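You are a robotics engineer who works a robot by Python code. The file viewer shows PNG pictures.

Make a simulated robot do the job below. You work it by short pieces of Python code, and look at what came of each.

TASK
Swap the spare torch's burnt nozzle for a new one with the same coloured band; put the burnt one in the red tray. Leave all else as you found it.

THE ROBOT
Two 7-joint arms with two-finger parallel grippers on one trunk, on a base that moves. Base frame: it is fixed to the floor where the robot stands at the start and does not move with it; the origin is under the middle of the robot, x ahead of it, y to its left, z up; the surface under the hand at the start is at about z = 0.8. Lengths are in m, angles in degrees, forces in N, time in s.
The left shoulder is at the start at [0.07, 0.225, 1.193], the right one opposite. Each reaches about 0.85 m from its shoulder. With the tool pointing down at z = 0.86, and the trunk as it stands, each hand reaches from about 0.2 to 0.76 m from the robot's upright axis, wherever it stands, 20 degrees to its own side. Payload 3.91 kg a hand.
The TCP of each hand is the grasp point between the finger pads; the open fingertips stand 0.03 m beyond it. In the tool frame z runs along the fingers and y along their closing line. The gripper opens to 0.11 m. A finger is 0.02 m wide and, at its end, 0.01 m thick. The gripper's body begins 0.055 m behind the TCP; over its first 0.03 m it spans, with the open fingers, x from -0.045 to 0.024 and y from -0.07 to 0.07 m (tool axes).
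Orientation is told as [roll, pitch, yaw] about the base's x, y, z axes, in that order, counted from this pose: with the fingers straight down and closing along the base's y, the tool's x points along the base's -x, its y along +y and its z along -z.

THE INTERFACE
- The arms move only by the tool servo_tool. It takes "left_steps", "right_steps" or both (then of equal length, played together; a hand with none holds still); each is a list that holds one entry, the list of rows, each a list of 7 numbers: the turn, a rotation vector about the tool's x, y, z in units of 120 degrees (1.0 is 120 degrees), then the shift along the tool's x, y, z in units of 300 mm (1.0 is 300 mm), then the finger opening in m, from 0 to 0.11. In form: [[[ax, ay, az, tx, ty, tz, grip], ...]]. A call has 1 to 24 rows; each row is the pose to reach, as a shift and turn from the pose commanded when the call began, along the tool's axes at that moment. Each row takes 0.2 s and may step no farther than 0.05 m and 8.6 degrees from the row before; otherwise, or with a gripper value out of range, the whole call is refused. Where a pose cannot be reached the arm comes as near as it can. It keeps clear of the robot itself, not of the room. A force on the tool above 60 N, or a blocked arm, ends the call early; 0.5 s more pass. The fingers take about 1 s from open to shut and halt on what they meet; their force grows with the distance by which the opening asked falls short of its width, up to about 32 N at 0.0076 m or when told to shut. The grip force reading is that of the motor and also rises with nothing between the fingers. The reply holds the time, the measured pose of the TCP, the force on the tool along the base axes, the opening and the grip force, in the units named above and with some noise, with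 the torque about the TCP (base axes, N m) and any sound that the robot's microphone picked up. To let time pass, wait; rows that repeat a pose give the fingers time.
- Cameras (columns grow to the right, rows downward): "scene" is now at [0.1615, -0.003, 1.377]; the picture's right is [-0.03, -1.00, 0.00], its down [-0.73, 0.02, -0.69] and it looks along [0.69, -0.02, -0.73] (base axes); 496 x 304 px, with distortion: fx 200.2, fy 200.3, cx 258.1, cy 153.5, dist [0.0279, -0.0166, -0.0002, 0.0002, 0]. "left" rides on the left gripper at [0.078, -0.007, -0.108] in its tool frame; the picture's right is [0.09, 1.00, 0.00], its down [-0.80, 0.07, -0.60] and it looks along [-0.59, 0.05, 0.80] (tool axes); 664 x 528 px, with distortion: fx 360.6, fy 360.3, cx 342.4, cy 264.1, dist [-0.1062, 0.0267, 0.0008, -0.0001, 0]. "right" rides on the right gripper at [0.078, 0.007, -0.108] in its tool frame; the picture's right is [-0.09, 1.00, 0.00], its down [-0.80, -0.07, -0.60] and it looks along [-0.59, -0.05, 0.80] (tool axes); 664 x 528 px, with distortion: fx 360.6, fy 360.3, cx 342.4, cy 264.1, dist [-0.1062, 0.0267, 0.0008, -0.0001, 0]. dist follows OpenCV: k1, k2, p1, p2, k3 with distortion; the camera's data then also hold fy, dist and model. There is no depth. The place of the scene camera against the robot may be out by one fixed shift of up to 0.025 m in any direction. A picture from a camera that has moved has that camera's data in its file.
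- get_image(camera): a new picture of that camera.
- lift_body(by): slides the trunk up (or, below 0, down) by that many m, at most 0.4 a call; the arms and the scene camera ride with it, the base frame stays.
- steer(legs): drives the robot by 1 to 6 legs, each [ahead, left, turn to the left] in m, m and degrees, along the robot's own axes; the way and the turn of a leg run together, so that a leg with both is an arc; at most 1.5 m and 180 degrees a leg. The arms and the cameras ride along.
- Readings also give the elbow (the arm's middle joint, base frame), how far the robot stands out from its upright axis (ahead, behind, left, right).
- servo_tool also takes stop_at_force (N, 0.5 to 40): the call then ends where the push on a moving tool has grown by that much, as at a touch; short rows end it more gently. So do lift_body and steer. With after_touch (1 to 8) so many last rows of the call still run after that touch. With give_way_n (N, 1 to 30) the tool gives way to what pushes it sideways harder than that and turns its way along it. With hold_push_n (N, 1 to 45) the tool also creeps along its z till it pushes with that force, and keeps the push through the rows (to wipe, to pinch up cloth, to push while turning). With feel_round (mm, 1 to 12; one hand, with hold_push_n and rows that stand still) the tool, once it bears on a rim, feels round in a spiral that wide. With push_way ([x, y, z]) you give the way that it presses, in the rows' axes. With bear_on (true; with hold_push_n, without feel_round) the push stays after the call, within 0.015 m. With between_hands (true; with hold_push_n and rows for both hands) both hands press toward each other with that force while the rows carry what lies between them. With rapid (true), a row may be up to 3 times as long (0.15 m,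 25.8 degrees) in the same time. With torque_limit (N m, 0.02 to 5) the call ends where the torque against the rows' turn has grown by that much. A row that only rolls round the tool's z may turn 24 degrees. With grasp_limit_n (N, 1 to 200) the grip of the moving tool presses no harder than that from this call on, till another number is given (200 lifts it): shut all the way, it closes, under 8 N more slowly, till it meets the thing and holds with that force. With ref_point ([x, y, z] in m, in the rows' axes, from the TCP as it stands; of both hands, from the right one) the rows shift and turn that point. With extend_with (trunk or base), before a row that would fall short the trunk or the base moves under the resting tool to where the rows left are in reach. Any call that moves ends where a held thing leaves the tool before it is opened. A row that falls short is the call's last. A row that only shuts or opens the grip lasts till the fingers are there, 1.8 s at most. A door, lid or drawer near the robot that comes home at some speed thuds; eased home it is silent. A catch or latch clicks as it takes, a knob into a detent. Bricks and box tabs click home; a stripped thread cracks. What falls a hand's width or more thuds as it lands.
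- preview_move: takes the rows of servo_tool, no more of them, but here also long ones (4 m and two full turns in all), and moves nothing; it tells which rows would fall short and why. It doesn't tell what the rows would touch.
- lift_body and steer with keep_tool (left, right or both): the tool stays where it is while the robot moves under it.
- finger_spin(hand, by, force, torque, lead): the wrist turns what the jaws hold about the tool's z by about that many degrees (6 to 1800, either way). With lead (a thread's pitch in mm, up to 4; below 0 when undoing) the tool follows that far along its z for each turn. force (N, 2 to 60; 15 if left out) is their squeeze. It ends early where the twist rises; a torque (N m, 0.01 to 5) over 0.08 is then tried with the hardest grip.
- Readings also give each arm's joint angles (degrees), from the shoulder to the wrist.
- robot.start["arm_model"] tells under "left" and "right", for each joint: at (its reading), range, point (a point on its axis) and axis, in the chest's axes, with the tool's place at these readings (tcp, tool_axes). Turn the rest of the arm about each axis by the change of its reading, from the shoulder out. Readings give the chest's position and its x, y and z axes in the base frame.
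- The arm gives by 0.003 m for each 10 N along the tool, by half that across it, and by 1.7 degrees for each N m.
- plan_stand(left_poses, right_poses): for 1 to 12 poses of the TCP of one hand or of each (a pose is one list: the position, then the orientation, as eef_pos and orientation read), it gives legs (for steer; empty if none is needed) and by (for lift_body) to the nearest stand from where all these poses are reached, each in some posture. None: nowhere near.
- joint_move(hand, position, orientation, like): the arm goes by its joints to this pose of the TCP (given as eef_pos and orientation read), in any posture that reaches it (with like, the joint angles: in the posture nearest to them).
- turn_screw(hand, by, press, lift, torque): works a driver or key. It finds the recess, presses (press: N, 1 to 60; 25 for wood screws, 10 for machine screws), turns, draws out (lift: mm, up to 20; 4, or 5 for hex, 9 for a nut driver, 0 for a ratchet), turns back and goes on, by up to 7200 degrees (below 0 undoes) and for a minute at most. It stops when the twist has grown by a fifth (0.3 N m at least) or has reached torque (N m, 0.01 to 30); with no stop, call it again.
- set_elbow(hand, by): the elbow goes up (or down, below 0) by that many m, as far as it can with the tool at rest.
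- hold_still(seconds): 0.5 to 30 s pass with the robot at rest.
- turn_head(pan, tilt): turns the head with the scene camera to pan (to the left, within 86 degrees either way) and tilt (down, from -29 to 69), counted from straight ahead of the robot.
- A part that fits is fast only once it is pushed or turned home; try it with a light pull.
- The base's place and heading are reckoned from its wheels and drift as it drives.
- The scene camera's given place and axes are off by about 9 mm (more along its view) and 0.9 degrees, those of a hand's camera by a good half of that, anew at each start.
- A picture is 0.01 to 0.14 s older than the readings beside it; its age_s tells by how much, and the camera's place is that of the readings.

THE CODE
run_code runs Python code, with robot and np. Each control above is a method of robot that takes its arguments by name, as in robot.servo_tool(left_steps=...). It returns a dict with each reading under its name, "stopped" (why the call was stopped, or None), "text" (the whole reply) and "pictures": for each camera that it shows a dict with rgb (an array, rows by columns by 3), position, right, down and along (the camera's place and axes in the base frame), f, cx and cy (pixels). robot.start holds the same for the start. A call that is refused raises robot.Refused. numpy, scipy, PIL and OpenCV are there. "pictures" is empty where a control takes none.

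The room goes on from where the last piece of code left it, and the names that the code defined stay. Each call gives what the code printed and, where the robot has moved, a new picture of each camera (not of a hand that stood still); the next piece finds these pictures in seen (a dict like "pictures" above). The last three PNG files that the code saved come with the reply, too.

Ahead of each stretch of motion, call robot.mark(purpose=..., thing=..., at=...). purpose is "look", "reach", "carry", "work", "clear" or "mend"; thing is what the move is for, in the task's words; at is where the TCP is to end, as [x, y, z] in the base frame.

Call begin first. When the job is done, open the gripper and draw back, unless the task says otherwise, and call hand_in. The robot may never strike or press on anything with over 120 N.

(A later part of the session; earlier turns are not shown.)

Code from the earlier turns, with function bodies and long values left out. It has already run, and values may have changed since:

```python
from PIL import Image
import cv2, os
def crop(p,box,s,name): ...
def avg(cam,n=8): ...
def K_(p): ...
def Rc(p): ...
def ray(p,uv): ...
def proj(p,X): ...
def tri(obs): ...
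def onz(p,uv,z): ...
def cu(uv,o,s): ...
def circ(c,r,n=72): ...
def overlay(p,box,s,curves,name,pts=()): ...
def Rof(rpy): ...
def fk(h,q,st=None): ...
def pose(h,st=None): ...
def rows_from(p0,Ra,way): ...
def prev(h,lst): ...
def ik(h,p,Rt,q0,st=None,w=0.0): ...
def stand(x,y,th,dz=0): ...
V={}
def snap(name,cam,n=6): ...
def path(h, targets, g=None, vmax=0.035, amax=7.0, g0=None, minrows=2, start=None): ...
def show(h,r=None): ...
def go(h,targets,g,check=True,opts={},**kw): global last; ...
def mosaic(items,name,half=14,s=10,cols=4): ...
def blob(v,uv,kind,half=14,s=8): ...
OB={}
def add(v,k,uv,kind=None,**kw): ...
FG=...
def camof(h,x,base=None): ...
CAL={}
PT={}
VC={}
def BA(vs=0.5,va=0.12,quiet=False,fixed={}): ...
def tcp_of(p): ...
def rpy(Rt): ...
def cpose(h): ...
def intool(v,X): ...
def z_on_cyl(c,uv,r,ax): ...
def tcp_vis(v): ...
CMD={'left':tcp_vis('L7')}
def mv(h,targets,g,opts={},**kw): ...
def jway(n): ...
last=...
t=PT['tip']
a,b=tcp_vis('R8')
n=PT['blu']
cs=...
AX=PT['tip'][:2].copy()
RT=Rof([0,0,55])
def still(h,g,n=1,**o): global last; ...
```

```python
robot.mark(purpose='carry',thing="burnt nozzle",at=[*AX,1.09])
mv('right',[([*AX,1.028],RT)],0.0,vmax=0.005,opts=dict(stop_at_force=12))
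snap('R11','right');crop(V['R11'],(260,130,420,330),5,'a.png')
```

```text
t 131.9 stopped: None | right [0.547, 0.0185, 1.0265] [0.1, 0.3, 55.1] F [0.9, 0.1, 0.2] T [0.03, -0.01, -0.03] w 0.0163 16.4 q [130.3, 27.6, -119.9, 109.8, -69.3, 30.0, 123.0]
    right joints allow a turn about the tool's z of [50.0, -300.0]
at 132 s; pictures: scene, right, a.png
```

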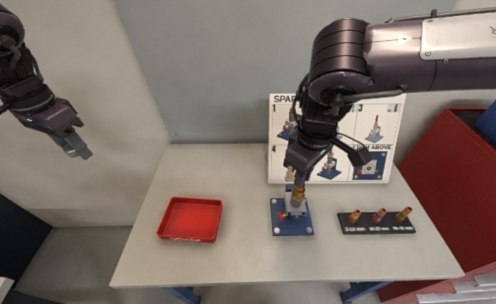

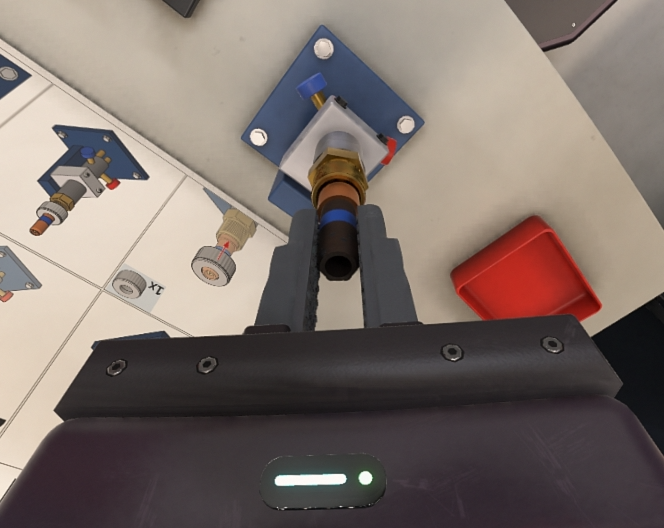

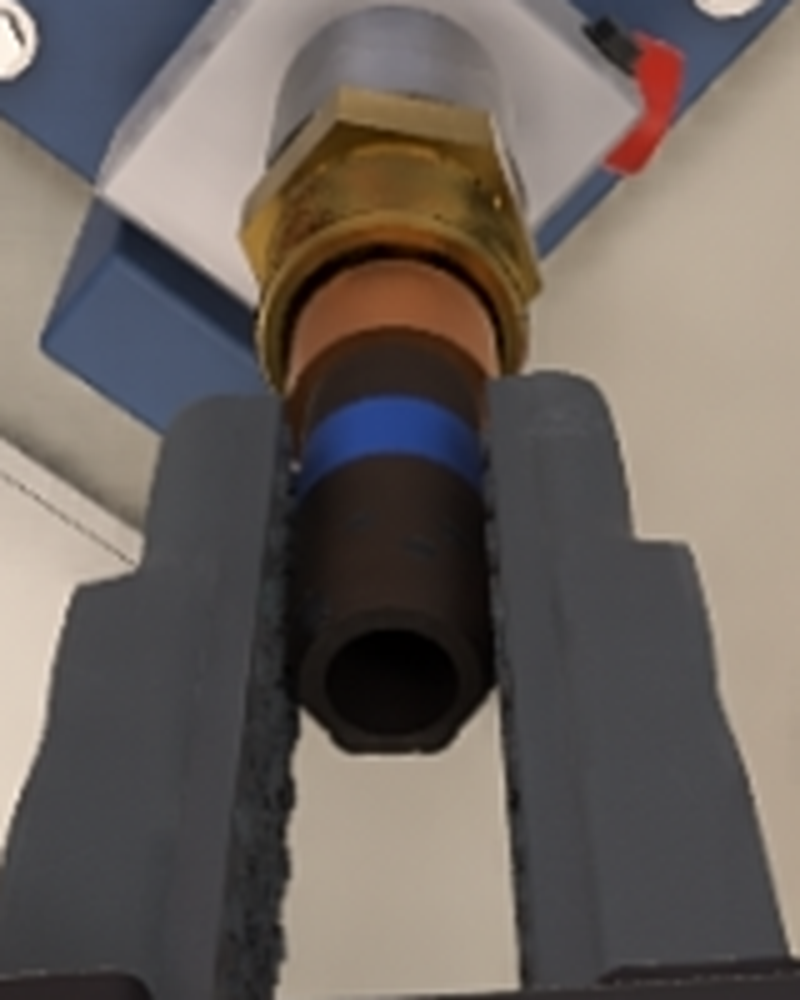

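```python
TRAY=np.array([0.488,0.305,0.862]);RTR=Rof([0,-28,75])
robot.mark(purpose='carry',thing="burnt nozzle",at=list(TRAY))
mv('right',[([*AX,1.09],RT)],0.0,vmax=0.009)
snap('R12','right');crop(V['R12'],(260,100,420,300),5,'a.png')
snap('S2','scene');crop(V['S2'],(260,150,340,240),10,'b.png')
mv('right',[([0.52,0.13,1.08],Rof([0,-8,62])),([0.49,0.285,0.96],Rof([0,-25,73]))],0.0,vmax=0.035)
print(last['right_elbow'],fk('right',last['right_joint angles'],last)[2][3:])
snap('R13','right')
```

```text
t 134.3 stopped: None | right [0.5465, 0.0179, 1.0891] [0.1, 0.4, 55.1] F [-0.2, 0.2, -1.2] T [0.02, -0.03, -0.01] w 0.0163 16.5 q [139.9, 26.0, -121.0, 107.4, -71.1, 40.0, 120.5]
    right joints allow a turn about the tool's z of [50.0, -300.0]
t 136.8 stopped: None | right [0.4892, 0.2851, 0.9583] [-0.1, -24.8, 73.0] F [-0.3, -0.5, -2.1] T [-0.01, 0.01, 0.03] w 0.0163 16.3 q [115.6, -1.6, -114.1, 97.4, -42.1, 6.4, 130.9]
    right joints allow a turn about the tool's z of [60.0, -110.0]
[0.4624, -0.0861, 1.3143] [[ 0.4623 -0.0856  1.3133]
 [ 0.4465  0.1751  1.1973]
 [ 0.4635  0.2079  1.132 ]
 [ 0.4705  0.23    1.0821]]
at 137 s; pictures: scene, right, a.png, b.png
```

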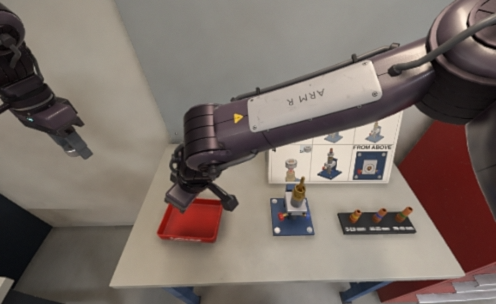

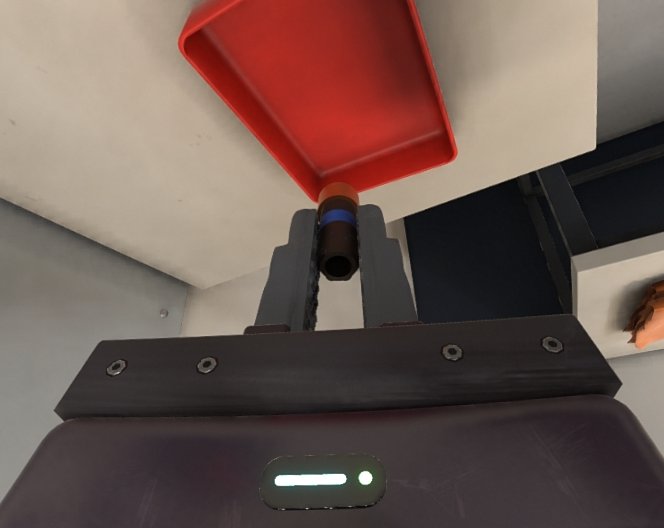

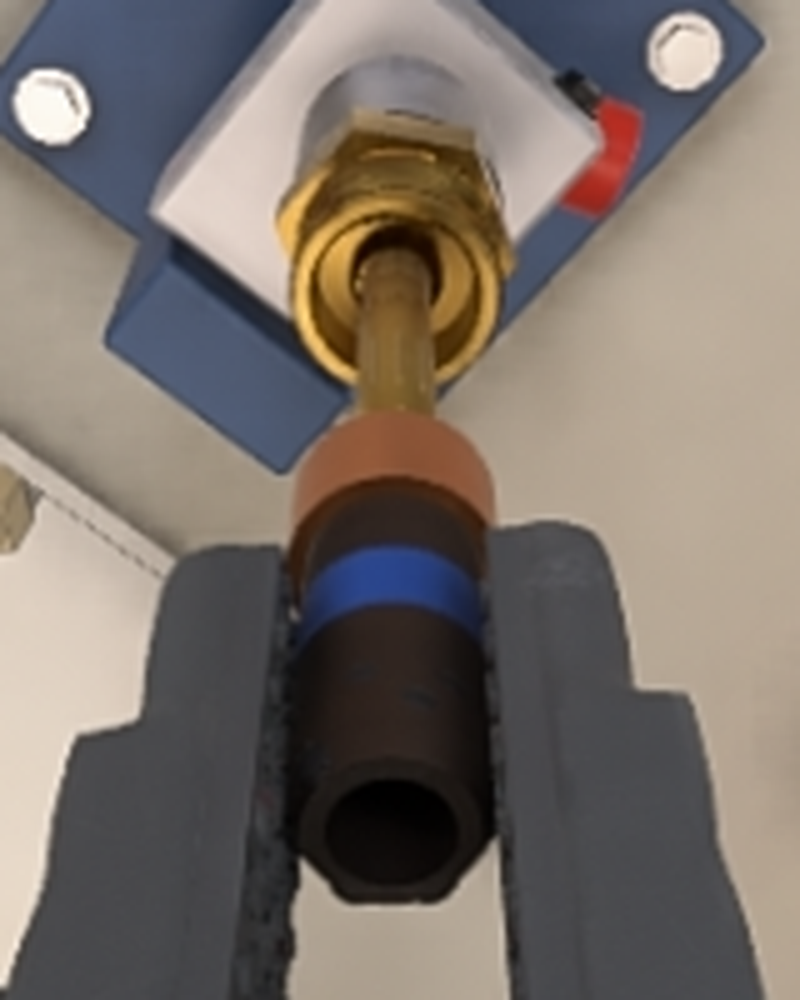

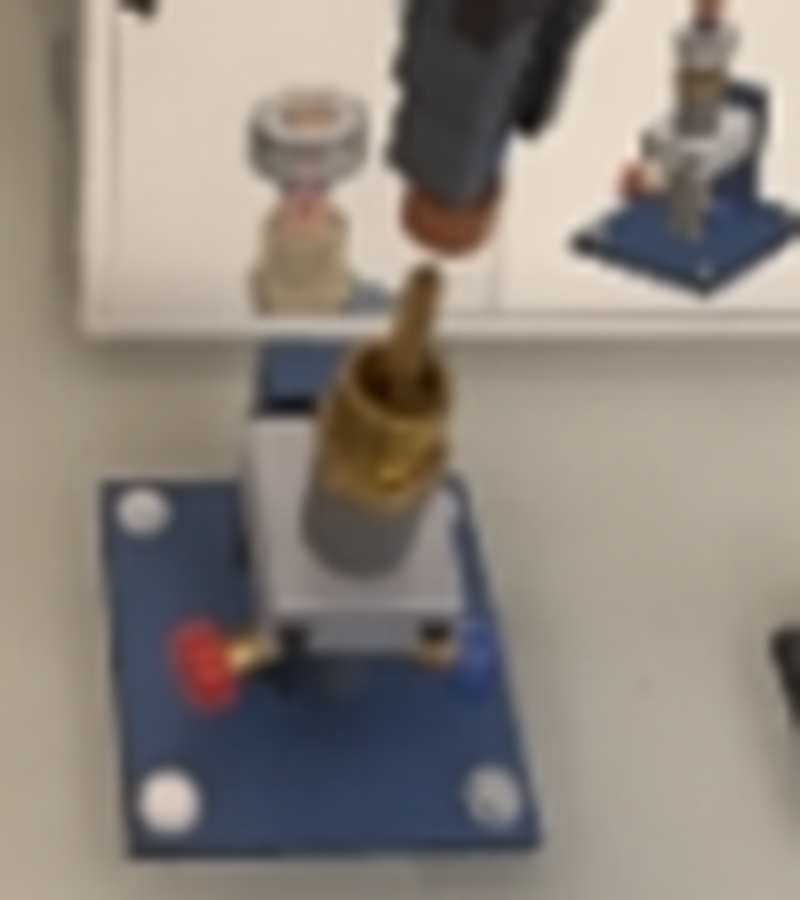

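```python
RTR=Rof([0,-34,75]);TRAY=np.array([0.488,0.305,0.858])
robot.mark(purpose='carry',thing="burnt nozzle",at=list(TRAY))
mv('right',[([0.488,0.305,0.872],RTR)],0.0,vmax=0.028)
mv('right',[([0.488,0.305,0.855],RTR)],0.0,vmax=0.003,opts=dict(stop_at_force=2.5))
print(last['right_elbow'])
```

```text
t 138.7 stopped: None | right [0.488, 0.3037, 0.8712] [0.3, -33.9, 75.1] F [0.2, -1.0, -0.7] T [-0.03, -0.03, -0.01] w 0.0163 16.2 q [103.2, -3.0, -122.5, 95.1, -27.3, -8.3, 122.6]
    right joints allow a turn about the tool's z of [120.0, -80.0]
t 140.8 stopped: stopped in row 7 (right hand): the force on the tool changed by as much as was asked; the commanded pose now lies on the row's line, as far along as the tool got | right [0.4879, 0.3035, 0.8555] [0.3, -33.9, 75.1] F [-1.0, -0.3, -0.2] T [-0.01, 0.0, 0.02] w 0.0163 15.8 q [101.1, -3.5, -123.4, 93.6, -26.3, -9.1, 121.2]
    right joints allow a turn about the tool's z of [120.0, -80.0]
    stopped in row 7 (right hand) the force on the tool changed by as much as was asked; the commanded pose now lies on the row's line, as far along as the tool got
!! stopped, CMD unsure
[0.4783, -0.0783, 1.2355]
at 141 s; pictures: scene, right
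```

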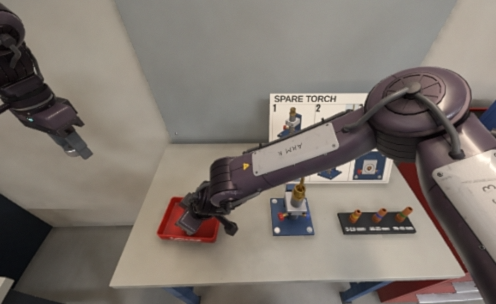

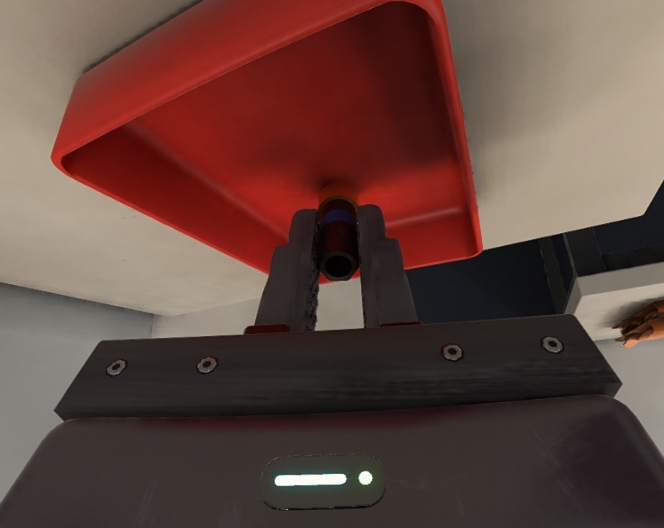

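```python
CMD['right']=(np.array([0.488,0.305,0.856]),RTR)
robot.mark(purpose='clear',thing="burnt nozzle",at=[0.488,0.295,0.94])
still('right',0.036)
snap('R14','right');Image.fromarray(V['R14']['rgb']).save('a.png')
NB=PT['blu'].copy()
robot.mark(purpose='reach',thing="new nozzle with the blue band",at=[NB[0],NB[1],0.925])
r=mv('right',[([0.488,0.29,0.94],Rof([0,-28,73])),([0.50,0.14,1.06],Rof([0,-10,58])),([0.525,-0.015,1.085],Rof([0,0,40]))],0.036,vmax=0.038)
if r:
    snap('R15','right');Image.fromarray(V['R15']['rgb']).save('b.png')
    RN=Rof([0,0,35])
    r=mv('right',[([0.55,-0.11,1.06],RN),([NB[0],NB[1],0.925],RN)],0.036,vmax=0.036)
    snap('R16','right')
```

```text
t 141.5 stopped: None | right [0.4879, 0.3035, 0.8556] [0.2, -33.8, 75.1] F [0.3, -0.3, -0.3] T [-0.02, 0.04, 0.0] w 0.0362 0.1 q [101.1, -3.5, -123.4, 93.6, -26.4, -8.9, 121.2]
    left_mean force [-0.07, -0.03, -0.91]
    right_mean force [-0.13, -0.21, -0.09]
    right joints allow a turn about the tool's z of [120.0, -80.0]
t 144.6 stopped: None | right [0.5244, -0.0174, 1.0851] [-0.2, 0.1, 39.9] F [-0.3, -0.2, 0.1] T [0.01, 0.01, 0.0] w 0.0362 0.1 q [142.3, 33.4, -121.0, 115.7, -72.7, 38.0, 136.1]
    right joints allow a turn about the tool's z of [40.0, -320.0]
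t 147.3 stopped: None | right [0.5807, -0.2307, 0.9271] [-0.1, -0.1, 34.9] F [0.7, 0.2, 0.5] T [0.02, -0.01, 0.03] w 0.0362 0.0 q [127.9, 65.1, -137.3, 108.1, -73.6, 10.3, 103.0]
    right joints allow a turn about the tool's z of [70.0, -270.0]
at 147 s; pictures: scene, right, a.png, b.png
```

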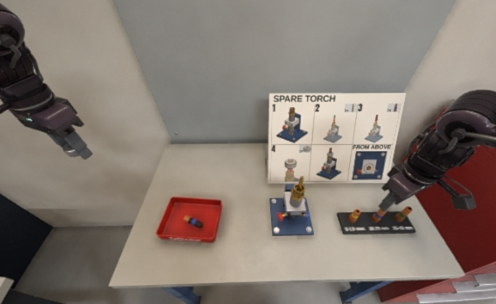

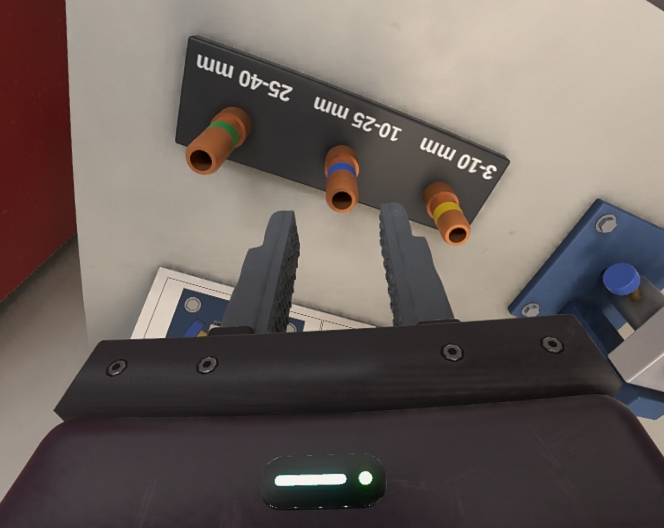

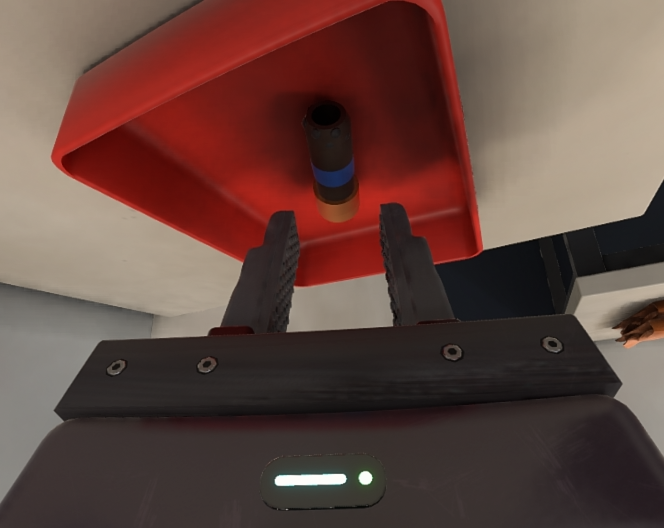

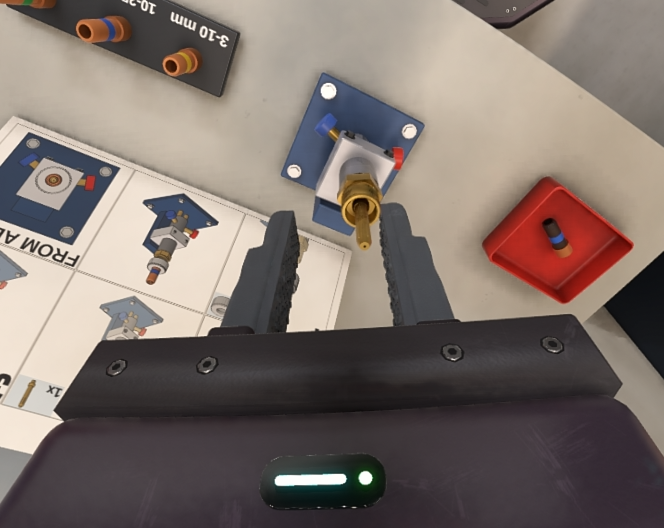

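```python
for v,k,uv,kind,hf in [('R15','bFR',(329,91),'bolt',10),('R15','bFL',(409,131),'bolt',9),('R15','bBR',(294,171),'bolt',8),('R15','yel',(170,67),'hole',12),('R15','blu',(84,30),'hole',12),
 ('R16','yel',(457,235),'hole',13),('R16','blu',(342,200),'hole',13),('R16','grn',(199,159),'hole',15),
 ('R10','bFR',(323,49),'bolt',12),('R10','bFL',(408,128),'bolt',10),('R10','bBR',(257,141),'bolt',10),
 ('R12','bFL',cu((685,51),(260,100),5),'bolt',9),('R12','bBR',cu((52,107),(260,100),5),'bolt',9),('R12','bFR',(326,41),'bolt',10)]:
    try: add(v,k,uv,kind,half=hf)
    except Exception as e: print(v,k,e)
def hole2(v,uv,half=16,s=8,thr=140):
    im=V[v]['rgb'];W=2*half*s
    A=np.array([[1/s,0,uv[0]-(W/2-.5)/s],[0,1/s,uv[1]-(W/2-.5)/s]])
    t=cv2.warpAffine(im,A,(W,W),flags=cv2.INTER_CUBIC|cv2.WARP_INVERSE_MAP).astype(float)
    n,lab=cv2.connectedComponents((t[...,0]<thr).astype(np.uint8));yy,xx=np.nonzero(lab==lab[W//2,W//2])
    return tuple(A@np.array([xx.mean(),yy.mean(),1]))
for k,uv in [('yel',(457,235)),('blu',(342,200)),('grn',(199,159))]: add('R16',k,hole2('R16',uv))
mosaic([(v,k,uv) for (v,k),uv in OB.items() if v in('R15','R16','R10','R12')],'a.png',cols=5)
s=BA(vs=0.8,va=0.12,quiet=True)
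t=PT['tip']
print('blu in tool',intool('R16',PT['blu']))
for v in ['R10','R12','R16']: a,b=tcp_vis(v);print(v,a,rpy(b))
cs=[circ([t[0],t[1],z],r) for z,r in [(t[2],.003),(0.969,.0135),(0.969,.011),(0.959,.006)]]
overlay(VC['R15'],(320,165,410,260),10,cs,'b.png')
crop(V['R16'],(300,130,390,225),10,'c.png')
```

```text
chi2 135.2888849074217 dof 151
{'left': array([-0.9963, -2.5699, -9.7475, -0.1651, -0.2185,  0.008 ]), 'right': array([-0.0375, -1.7969, -3.8194,  0.3816,  0.7834, -0.4408])} [0.2391 0.89   1.1196 0.0905 0.0796 0.0648 0.2257 0.8938 1.1134 0.0937 0.0852 0.0667]
g [ 10.1564   0.6376  30.7726  24.1155 -62.9274  25.1757  45.8731]
bBL [0.5947 0.0742 0.8099] [0.6 0.4 1.7]
bBR [ 0.611  -0.0183  0.8109] [0.7 0.4 1.9]
bFL [0.5021 0.0575 0.81  ] [0.5 0.4 1.6]
bFR [ 0.5188 -0.0352  0.8103] [0.5 0.4 1.6]
blu [ 0.5819 -0.2315  0.8677] [0.6 0.6 1.5]
grn [ 0.594  -0.2986  0.8753] [0.7 0.8 1.6]
tip [0.5468 0.0176 1.0129] [0.4 0.3 1.3]
yel [ 0.5689 -0.1605  0.8636] [0.5 0.5 1.5]
blu in tool [ 0.001  -0.0001  0.0591]
R10 [0.5472 0.0179 1.0155] [ 0.0934  0.2477 54.945 ]
R12 [0.5471 0.0174 1.0899] [ 0.1429  0.3169 55.0163]
R16 [ 0.5825 -0.2309  0.9268] [ 0.0114 -0.1259 34.9883]
at 147 s; pictures: a.png, b.png, c.png
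```

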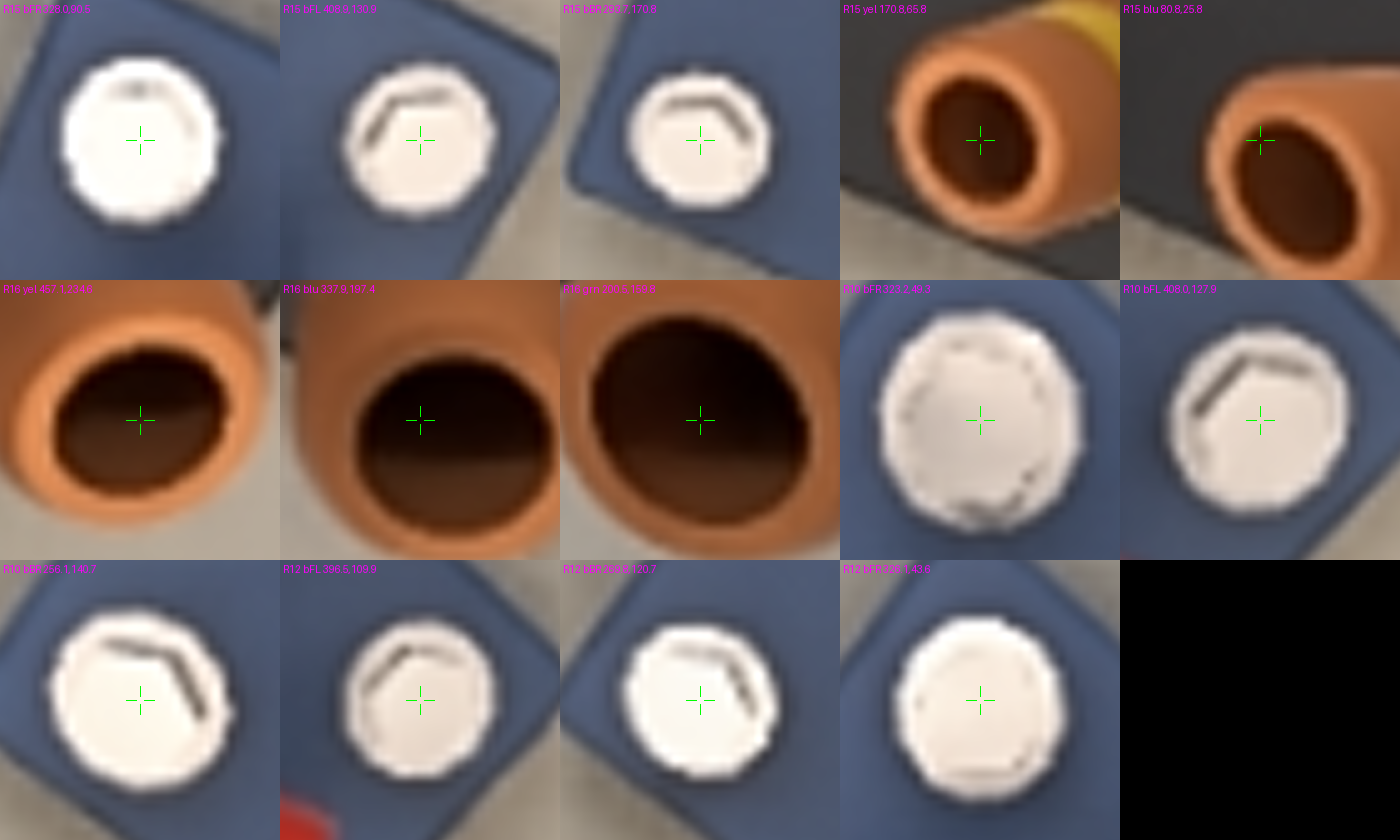

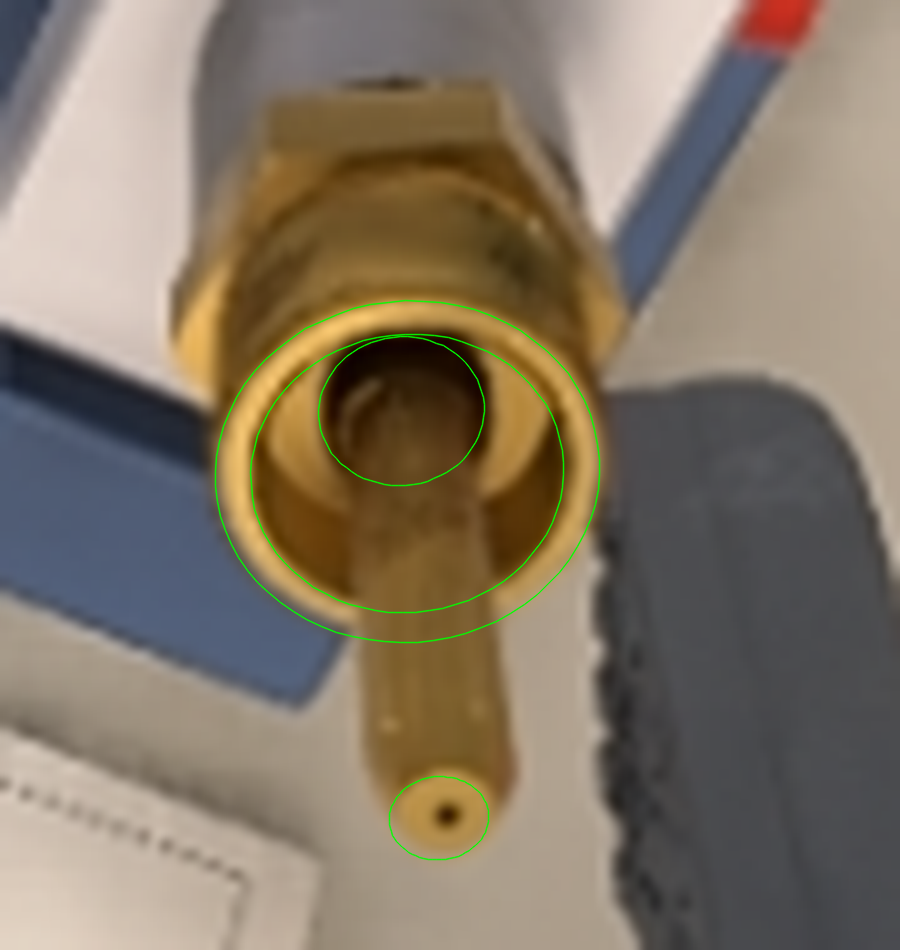

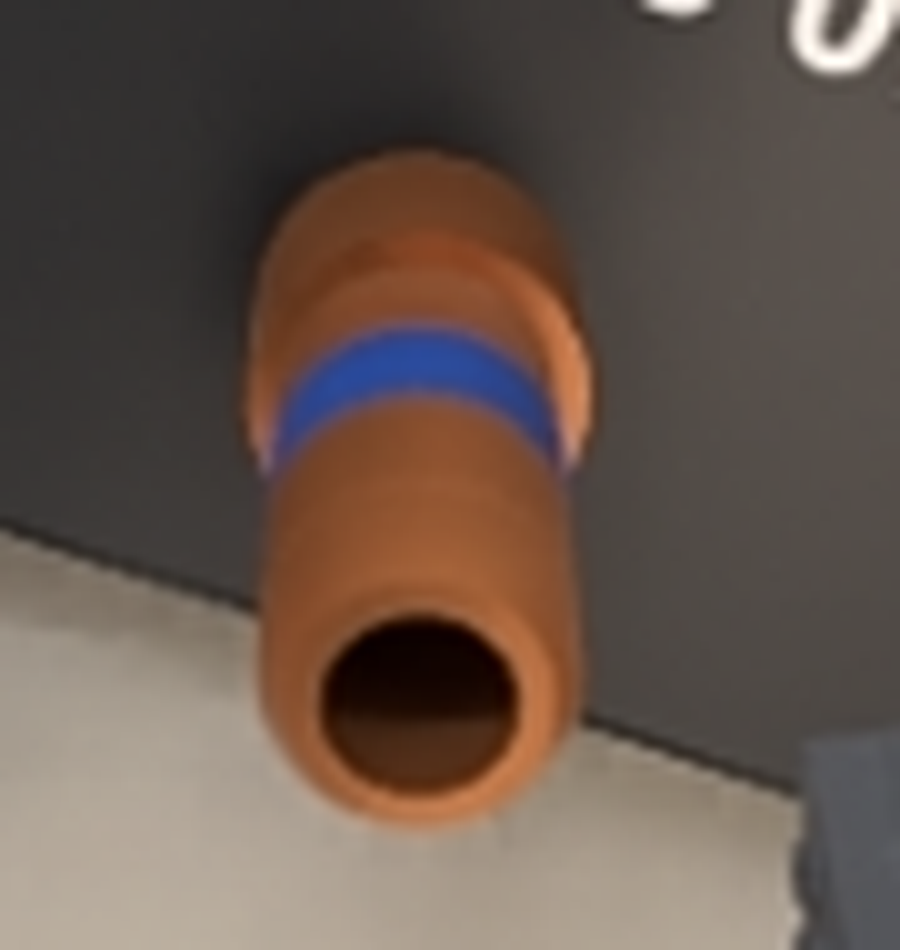

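```python
add('R15','blu',(84.5,30.9));add('R16','blu',(341.3,199.9));add('R12','bFR',(326.1,44.4))
s=BA(vs=0.8,va=0.12,quiet=True)
NB=PT['blu'].copy();AX=PT['tip'][:2].copy();print('blu in tool',intool('R16',NB))
for v in ['R10','R12','R16']: a,b=tcp_vis(v);print(v,a,rpy(b))
assert 2*s.cost<90
CMD['right']=tcp_vis('R16')
robot.mark(purpose='reach',thing="new nozzle with the blue band",at=list(NB+[0,0,0.001]))
mv('right',[(NB+[0,0,0.03],RN),(NB+[0,0,0.001],RN)],0.028,g0=0.036,vmax=0.018)
snap('R17','right')
for k in ['yel','blu','grn']:
    c=camof('right',CAL['right'],V['R17']);print(k,proj(c,PT[k]))
cm=camof('right',CAL['right']);cm['rgb']=V['R17']['rgb']
overlay(cm,(280,160,400,300),7,[circ([0,0,z],r) for z,r in [(0.001,.005),(0.057,.0105)]],'a.png')
```

```text
chi2 45.85152165081367 dof 151
{'left': array([-1.3283, -2.3319, -9.4257, -0.1086, -0.1189, -0.0175]), 'right': array([ 0.3541, -1.5635, -3.4531,  0.4389,  0.6437, -0.4042])} [0.2401 0.8897 1.119  0.0905 0.0799 0.0649 0.2294 0.8937 1.1129 0.0939 0.086  0.0667]
g [  9.9067   0.6405  30.9724  22.8278 -61.9651  25.5773  46.5991]
bBL [0.5948 0.0743 0.8095] [0.6 0.4 1.7]
bBR [ 0.6112 -0.0185  0.8105] [0.7 0.4 1.9]
bFL [0.5022 0.0574 0.8097] [0.5 0.4 1.6]
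bFR [ 0.519  -0.0352  0.8099] [0.5 0.4 1.6]
blu [ 0.582  -0.2298  0.8683] [0.6 0.6 1.5]
grn [ 0.5947 -0.2988  0.8742] [0.7 0.8 1.6]
tip [0.5468 0.0175 1.0128] [0.4 0.3 1.3]
yel [ 0.5693 -0.1608  0.8627] [0.5 0.5 1.5]
blu in tool [-0.      0.0015  0.0578]
R10 [0.5471 0.0179 1.0155] [ 0.0976  0.2534 54.9607]
R12 [0.5469 0.0173 1.0902] [ 0.1569  0.3306 55.0247]
R16 [ 0.5828 -0.2311  0.9262] [-0.0369 -0.0971 35.0347]
t 148.7 stopped: None | right [0.5814, -0.2297, 0.8699] [0.0, 0.2, 35.0] F [0.2, 0.3, 0.0] T [0.01, -0.05, 0.01] w 0.0284 0.1 q [113.0, 65.8, -129.5, 105.1, -69.9, 4.1, 101.7]
    right joints allow a turn about the tool's z of [70.0, -270.0]
yel [[485.1111 300.4021]]
blu [[335.0239 263.93  ]]
grn [[140.1162 216.9689]]
at 149 s; pictures: scene, right, a.png
```

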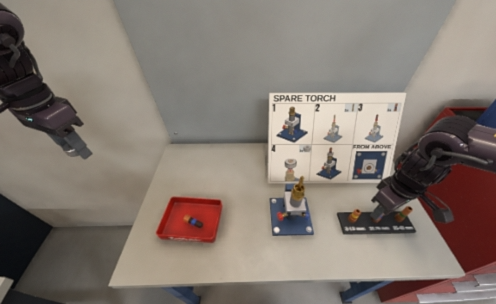

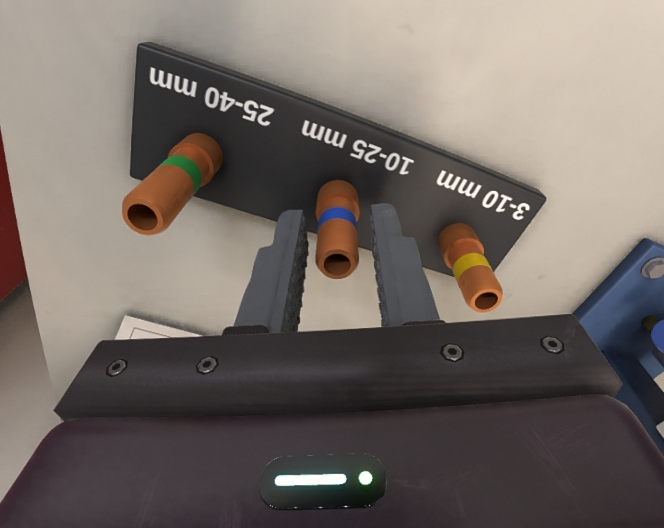

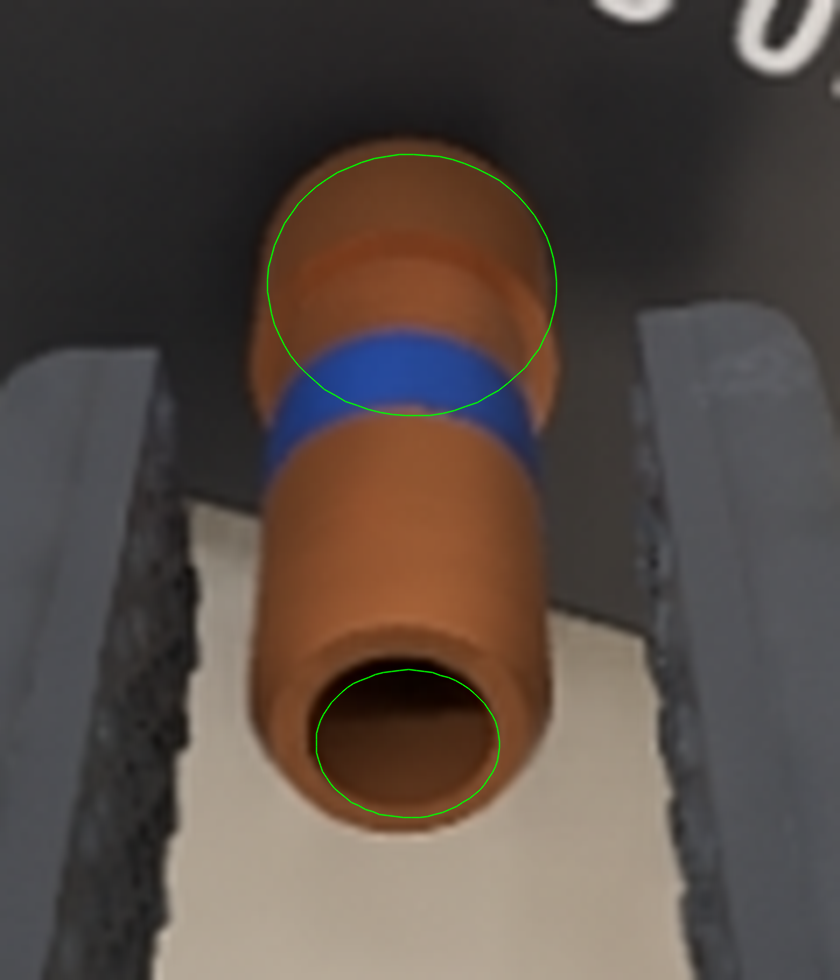

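```python
still('right',0.0,grasp_limit_n=20)
snap('R18','right')
assert 0.012<last['right_width']<0.019
robot.mark(purpose='carry',thing="new nozzle with the blue band",at=[*AX,1.016])
r=mv('right',[(NB+[0,0,0.06],RN)],0.0,vmax=0.011)
snap('R19','right');Image.fromarray(V['R19']['rgb']).save('a.png')
assert r and not r['stopped'] and np.linalg.norm(r['right_wrist_force'])<2.5
r=mv('right',[([0.575,-0.17,1.04],Rof([0,0,42])),([0.556,-0.05,1.10],Rof([0,0,51])),([*AX,1.09],RT)],0.0,vmax=0.032)
snap('R20','right');crop(V['R20'],(260,100,420,300),5,'b.png');crop(V['R12'],(260,100,420,300),5,'c.png')
```

```text
t 149.8 stopped: None | right [0.582, -0.2313, 0.8689] [0.1, 0.3, 35.0] F [-0.1, -0.7, 0.1] T [0.0, 0.01, -0.02] w 0.0165 18.6 q [112.8, 65.6, -129.5, 104.9, -69.9, 4.3, 101.7]
    left_mean force [-0.13, 0.04, -0.97]
    right_mean force [-0.1, -0.18, -0.04]
    right joints allow a turn about the tool's z of [70.0, -270.0]
t 151.7 stopped: None | right [0.5813, -0.2285, 0.9295] [0.1, 0.3, 35.0] F [0.2, 0.4, 0.5] T [-0.01, 0.01, 0.02] w 0.0165 18.5 q [119.3, 67.5, -125.2, 107.1, -79.5, 8.1, 101.8]
    right joints allow a turn about the tool's z of [70.0, -270.0]
t 154.5 stopped: None | right [0.548, 0.0185, 1.0894] [0.3, 0.2, 54.7] F [0.2, 0.1, 0.6] T [-0.01, 0.0, 0.01] w 0.0165 18.3 q [139.6, 25.8, -120.8, 107.2, -71.1, 40.0, 120.7]
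    right joints allow a turn about the tool's z of [50.0, -300.0]
at 154 s; pictures: scene, right, a.png, b.png, c.png
```

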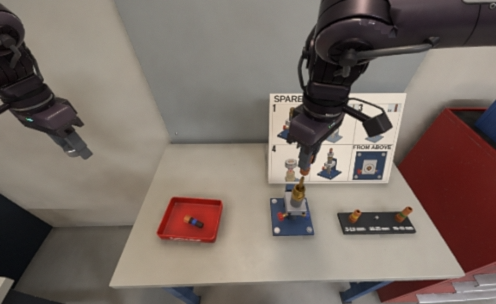

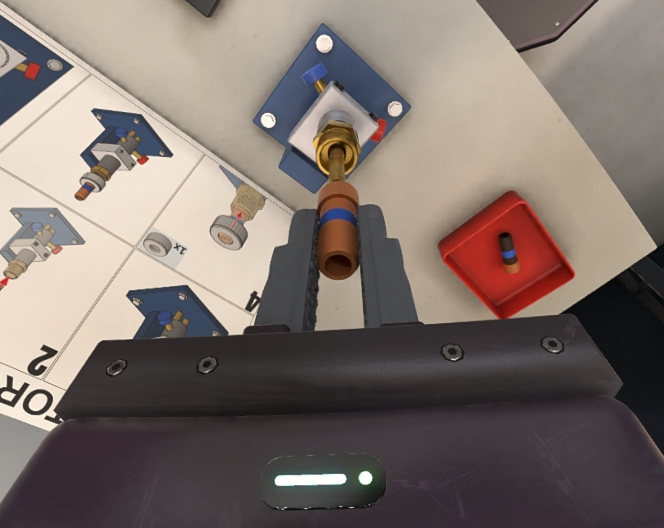

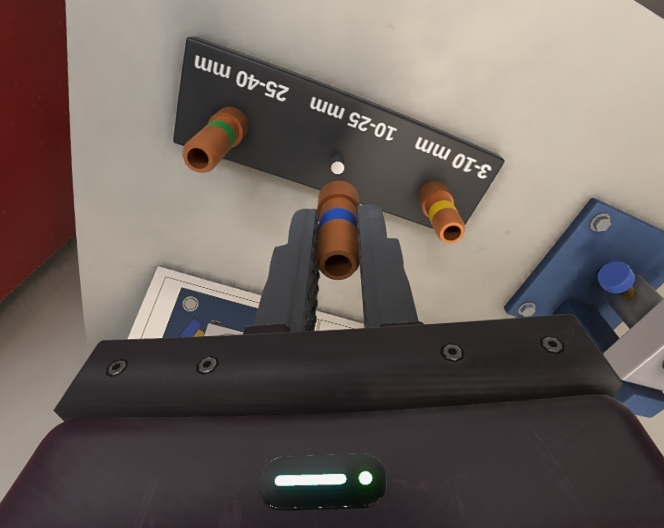

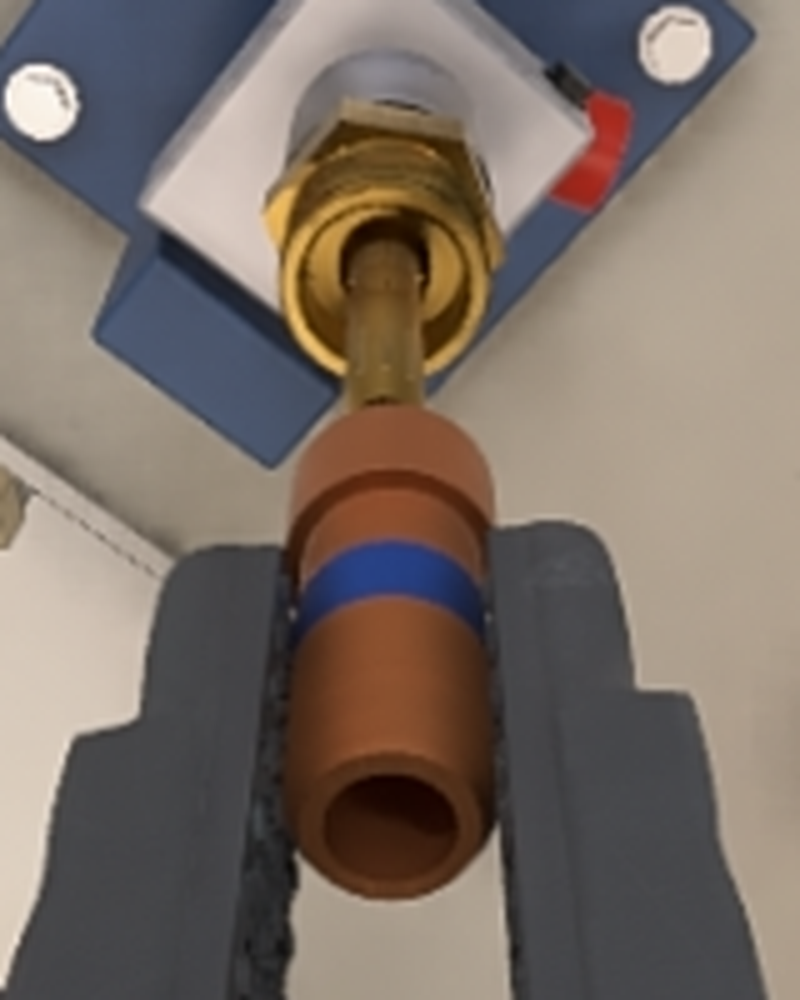

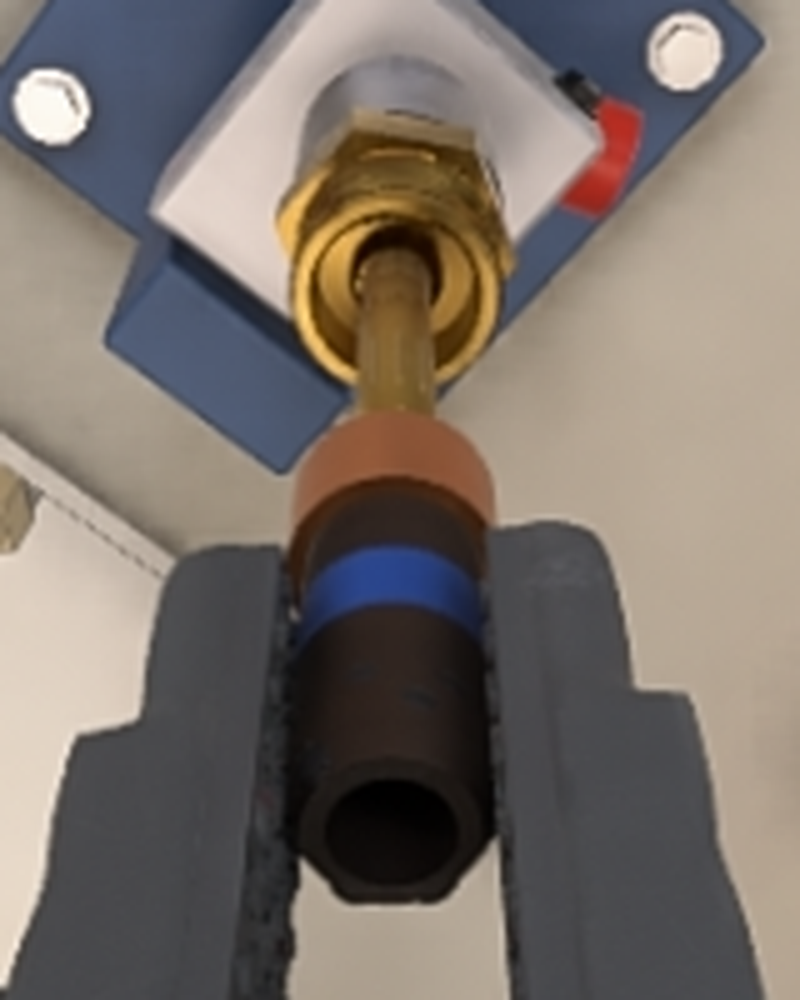

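```python
for v,k,uv,kind,hf in [('R20','bFR',(324,43),'bolt',10),('R20','bFL',cu((675,44),(260,100),5),'bolt',9),('R20','bBR',cu((42,102),(260,100),5),'bolt',9)]:
    add(v,k,uv,kind,half=hf)
mosaic([(v,k,uv) for (v,k),uv in OB.items() if v in('R20',)],'b.png',cols=3)
# relative pose against the draw-out picture, using bolts plus features near the seat
def track(va,vb,uv,half=7):
    A_=cv2.cvtColor(V[va]['rgb'],cv2.COLOR_RGB2GRAY);B_=cv2.cvtColor(V[vb]['rgb'],cv2.COLOR_RGB2GRAY)
    s_=8
    def up(im,h):
        W=2*h*s_;M=np.array([[1/s_,0,uv[0]-(W/2-.5)/s_],[0,1/s_,uv[1]-(W/2-.5)/s_]]);return cv2.warpAffine(im,M,(W,W),flags=cv2.INTER_CUBIC|cv2.WARP_INVERSE_MAP)
    r=cv2.matchTemplate(up(B_,half+6),up(A_,half),cv2.TM_CCOEFF_NORMED);_,mx,_,loc=cv2.minMaxLoc(r)
    return (np.array(loc)/s_-6),round(mx,2)
for uv in [(326,44),(396,110),(270,121),(290,142),(380,129),(324,170),(354,168)]: print(uv,track('R12','R20',uv))
s=BA(vs=0.8,va=0.12,quiet=True)
for v in ['R10','R12','R20']: a,b=tcp_vis(v);print(v,a,rpy(b),intool(v,PT['tip']),intool(v,PT['tip']-[0,0,.044]))
```

```text
(326, 44) (array([-2.25, -1.25]), 0.95)
(396, 110) (array([-1.875, -1.5  ]), 0.98)
(270, 121) (array([-2.125, -0.875]), 0.99)
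(290, 142) (array([-2.125, -1.125]), 1.0)
(380, 129) (array([-2. , -1.5]), 0.99)
(324, 170) (array([-2.25, -1.75]), 0.98)
(354, 168) (array([-2., -2.]), 0.9)
chi2 48.80238514600659 dof 157
{'left': array([-1.3268, -2.2174, -9.4283, -0.1193, -0.1215, -0.0175]), 'right': array([ 0.3352, -1.4514, -3.4619,  0.4265,  0.6574, -0.3993])} [0.2396 0.8851 1.1187 0.0902 0.0796 0.0648 0.2277 0.8895 1.1125 0.0925 0.0851 0.0664]
g [  9.7836   0.6435  30.8977  22.7815 -62.0914  25.5552  46.5593]
bBL [0.5949 0.0742 0.8097] [0.5 0.4 1.7]
bBR [ 0.6114 -0.0185  0.8106] [0.7 0.4 1.9]
bFL [0.5024 0.0573 0.8099] [0.5 0.4 1.6]
bFR [ 0.5191 -0.0353  0.81  ] [0.5 0.4 1.6]
blu [ 0.5821 -0.2298  0.8685] [0.6 0.6 1.5]
grn [ 0.5948 -0.2987  0.8744] [0.7 0.8 1.6]
tip [0.5469 0.0174 1.0129] [0.4 0.3 1.3]
yel [ 0.5695 -0.1609  0.8628] [0.5 0.5 1.5]
R10 [0.5472 0.0177 1.0155] [ 0.0811  0.2603 54.9582] [0.0004 0.0001 0.0026] [ 0.0002 -0.      0.0466]
R12 [0.5469 0.0172 1.0902] [ 0.1394  0.3392 55.0223] [-0.0006 -0.      0.0773] [-0.0009 -0.0001  0.1213]
R20 [0.547  0.0185 1.0899] [ 0.3671  0.2775 54.8547] [ 0.0005 -0.0011  0.077 ] [ 0.0003 -0.0014  0.121 ]
at 154 s; pictures: b.png
```

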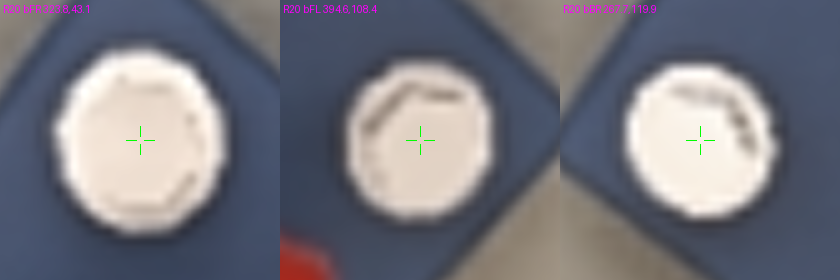

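```python
CMD['right']=tcp_vis('R20');AX=PT['tip'][:2].copy()
TX=AX-(RT@np.array([0.0006,0,0]))[:2];print(TX)
robot.mark(purpose='carry',thing="new nozzle with the blue band",at=[*TX,1.016])
mv('right',[([*TX,1.08],RT),([*TX,1.031],RT)],0.0,vmax=0.004,opts=dict(stop_at_force=3))
snap('R21','right');crop(V['R21'],(260,130,420,330),5,'a.png')
for uv in [(323,48),(405,124),(259,137),(280,167),(387,151)]: print(uv,track('R11','R21',uv))
```

```text
[0.5473 0.0179]
t 158.6 stopped: None | right [0.5471, 0.0171, 1.0296] [-0.3, 0.0, 54.9] F [1.0, 0.7, -1.4] T [0.03, -0.01, 0.0] w 0.0165 17.9 q [133.6, 26.6, -123.0, 110.7, -66.1, 31.3, 124.4]
    right joints allow a turn about the tool's z of [50.0, -300.0]
(323, 48) (array([0.625, 3.375]), 0.68)
(405, 124) (array([ 2.875, -2.375]), 0.97)
(259, 137) (array([ 3.75 , -2.625]), 0.97)
(280, 167) (array([ 3.5  , -2.875]), 0.99)
(387, 151) (array([ 2.625, -2.625]), 0.99)
at 159 s; pictures: scene, right, a.png
```

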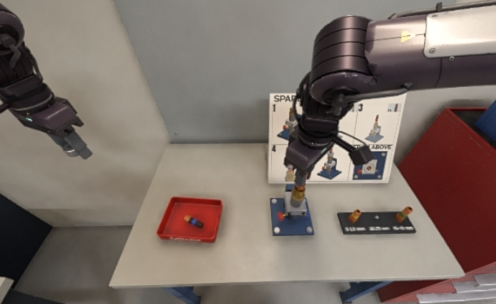

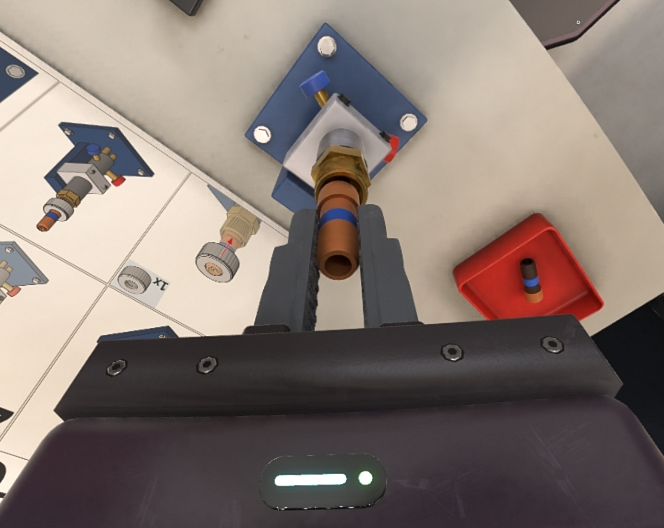

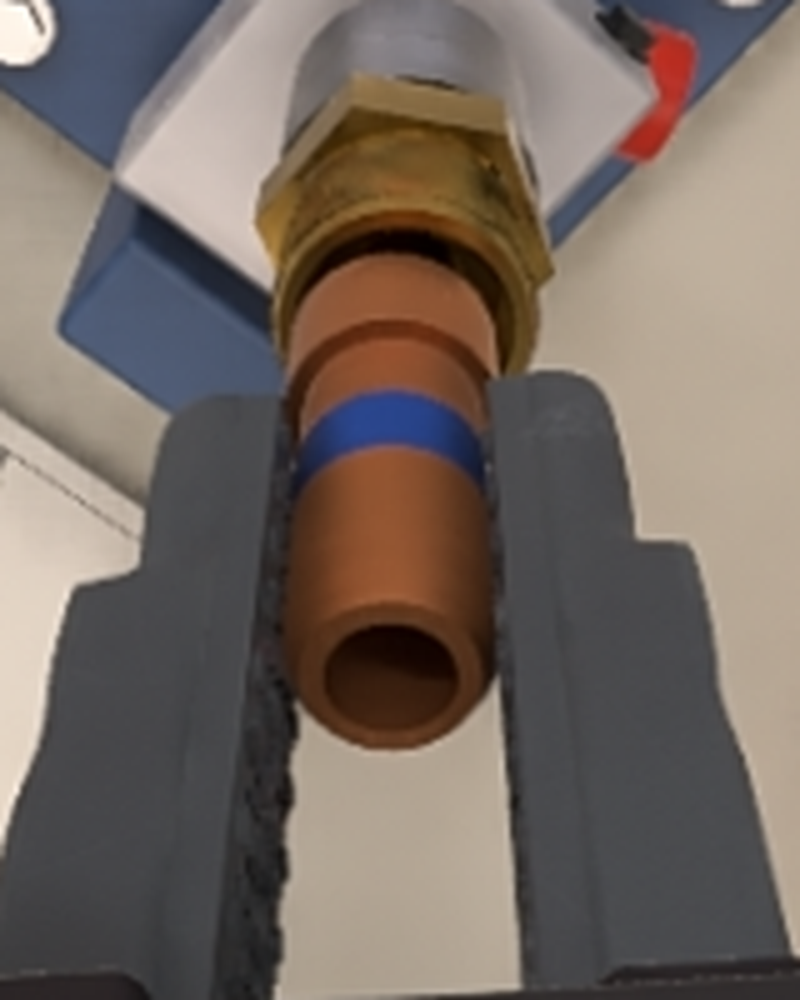

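```python
for v,k,uv,kind,hf in [('R21','bFR',(326,46),'bolt',11),('R21','bFL',(408,122),'bolt',10),('R21','bBR',(262,134),'bolt',10)]:
    add(v,k,uv,kind,half=hf)
mosaic([(v,k,uv) for (v,k),uv in OB.items() if v in('R21',)],'b.png',cols=3)
s=BA(vs=0.8,va=0.12,quiet=True)
for v in ['R10','R21']: a,b=tcp_vis(v);print(v,a,rpy(b),intool(v,PT['tip']),intool(v,PT['tip']-[0,0,.044]))
t=PT['tip']
overlay(VC['R21'],(290,140,390,240),9,[circ([t[0],t[1],z],r) for z,r in [(0.969,.0135),(0.969,.011)]],'a.png')
overlay(VC['R10'],(290,140,390,240),9,[circ([t[0],t[1],z],r) for z,r in [(0.969,.0135),(0.969,.011)]],'c.png')
```

```text
chi2 50.385236925047224 dof 163
{'left': array([-1.3198, -2.1735, -9.4315, -0.1196, -0.1255, -0.015 ]), 'right': array([ 0.3301, -1.4059, -3.4643,  0.427 ,  0.6609, -0.4014])} [0.2391 0.8805 1.118  0.09   0.0794 0.0647 0.2264 0.8849 1.1115 0.0921 0.0845 0.0663]
g [  9.7471   0.6447  30.8735  22.7627 -62.1327  25.5484  46.5471]
bBL [0.595  0.0741 0.8097] [0.5 0.4 1.7]
bBR [ 0.6114 -0.0185  0.8107] [0.7 0.4 1.9]
bFL [0.5024 0.0573 0.8099] [0.4 0.4 1.6]
bFR [ 0.5191 -0.0353  0.8101] [0.4 0.4 1.6]
blu [ 0.5821 -0.2298  0.8686] [0.6 0.6 1.5]
grn [ 0.5948 -0.2987  0.8745] [0.7 0.8 1.6]
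tip [0.5469 0.0174 1.013 ] [0.4 0.3 1.3]
yel [ 0.5695 -0.1609  0.8629] [0.5 0.5 1.5]
R10 [0.5472 0.0177 1.0155] [ 0.0802  0.2628 54.9568] [0.0004 0.     0.0025] [ 0.0002 -0.      0.0465]
R21 [0.5477 0.0175 1.0302] [-0.4204 -0.1084 54.8463] [0.0005 0.0007 0.0172] [0.0006 0.001  0.0612]
at 159 s; pictures: b.png, a.png, c.png
```

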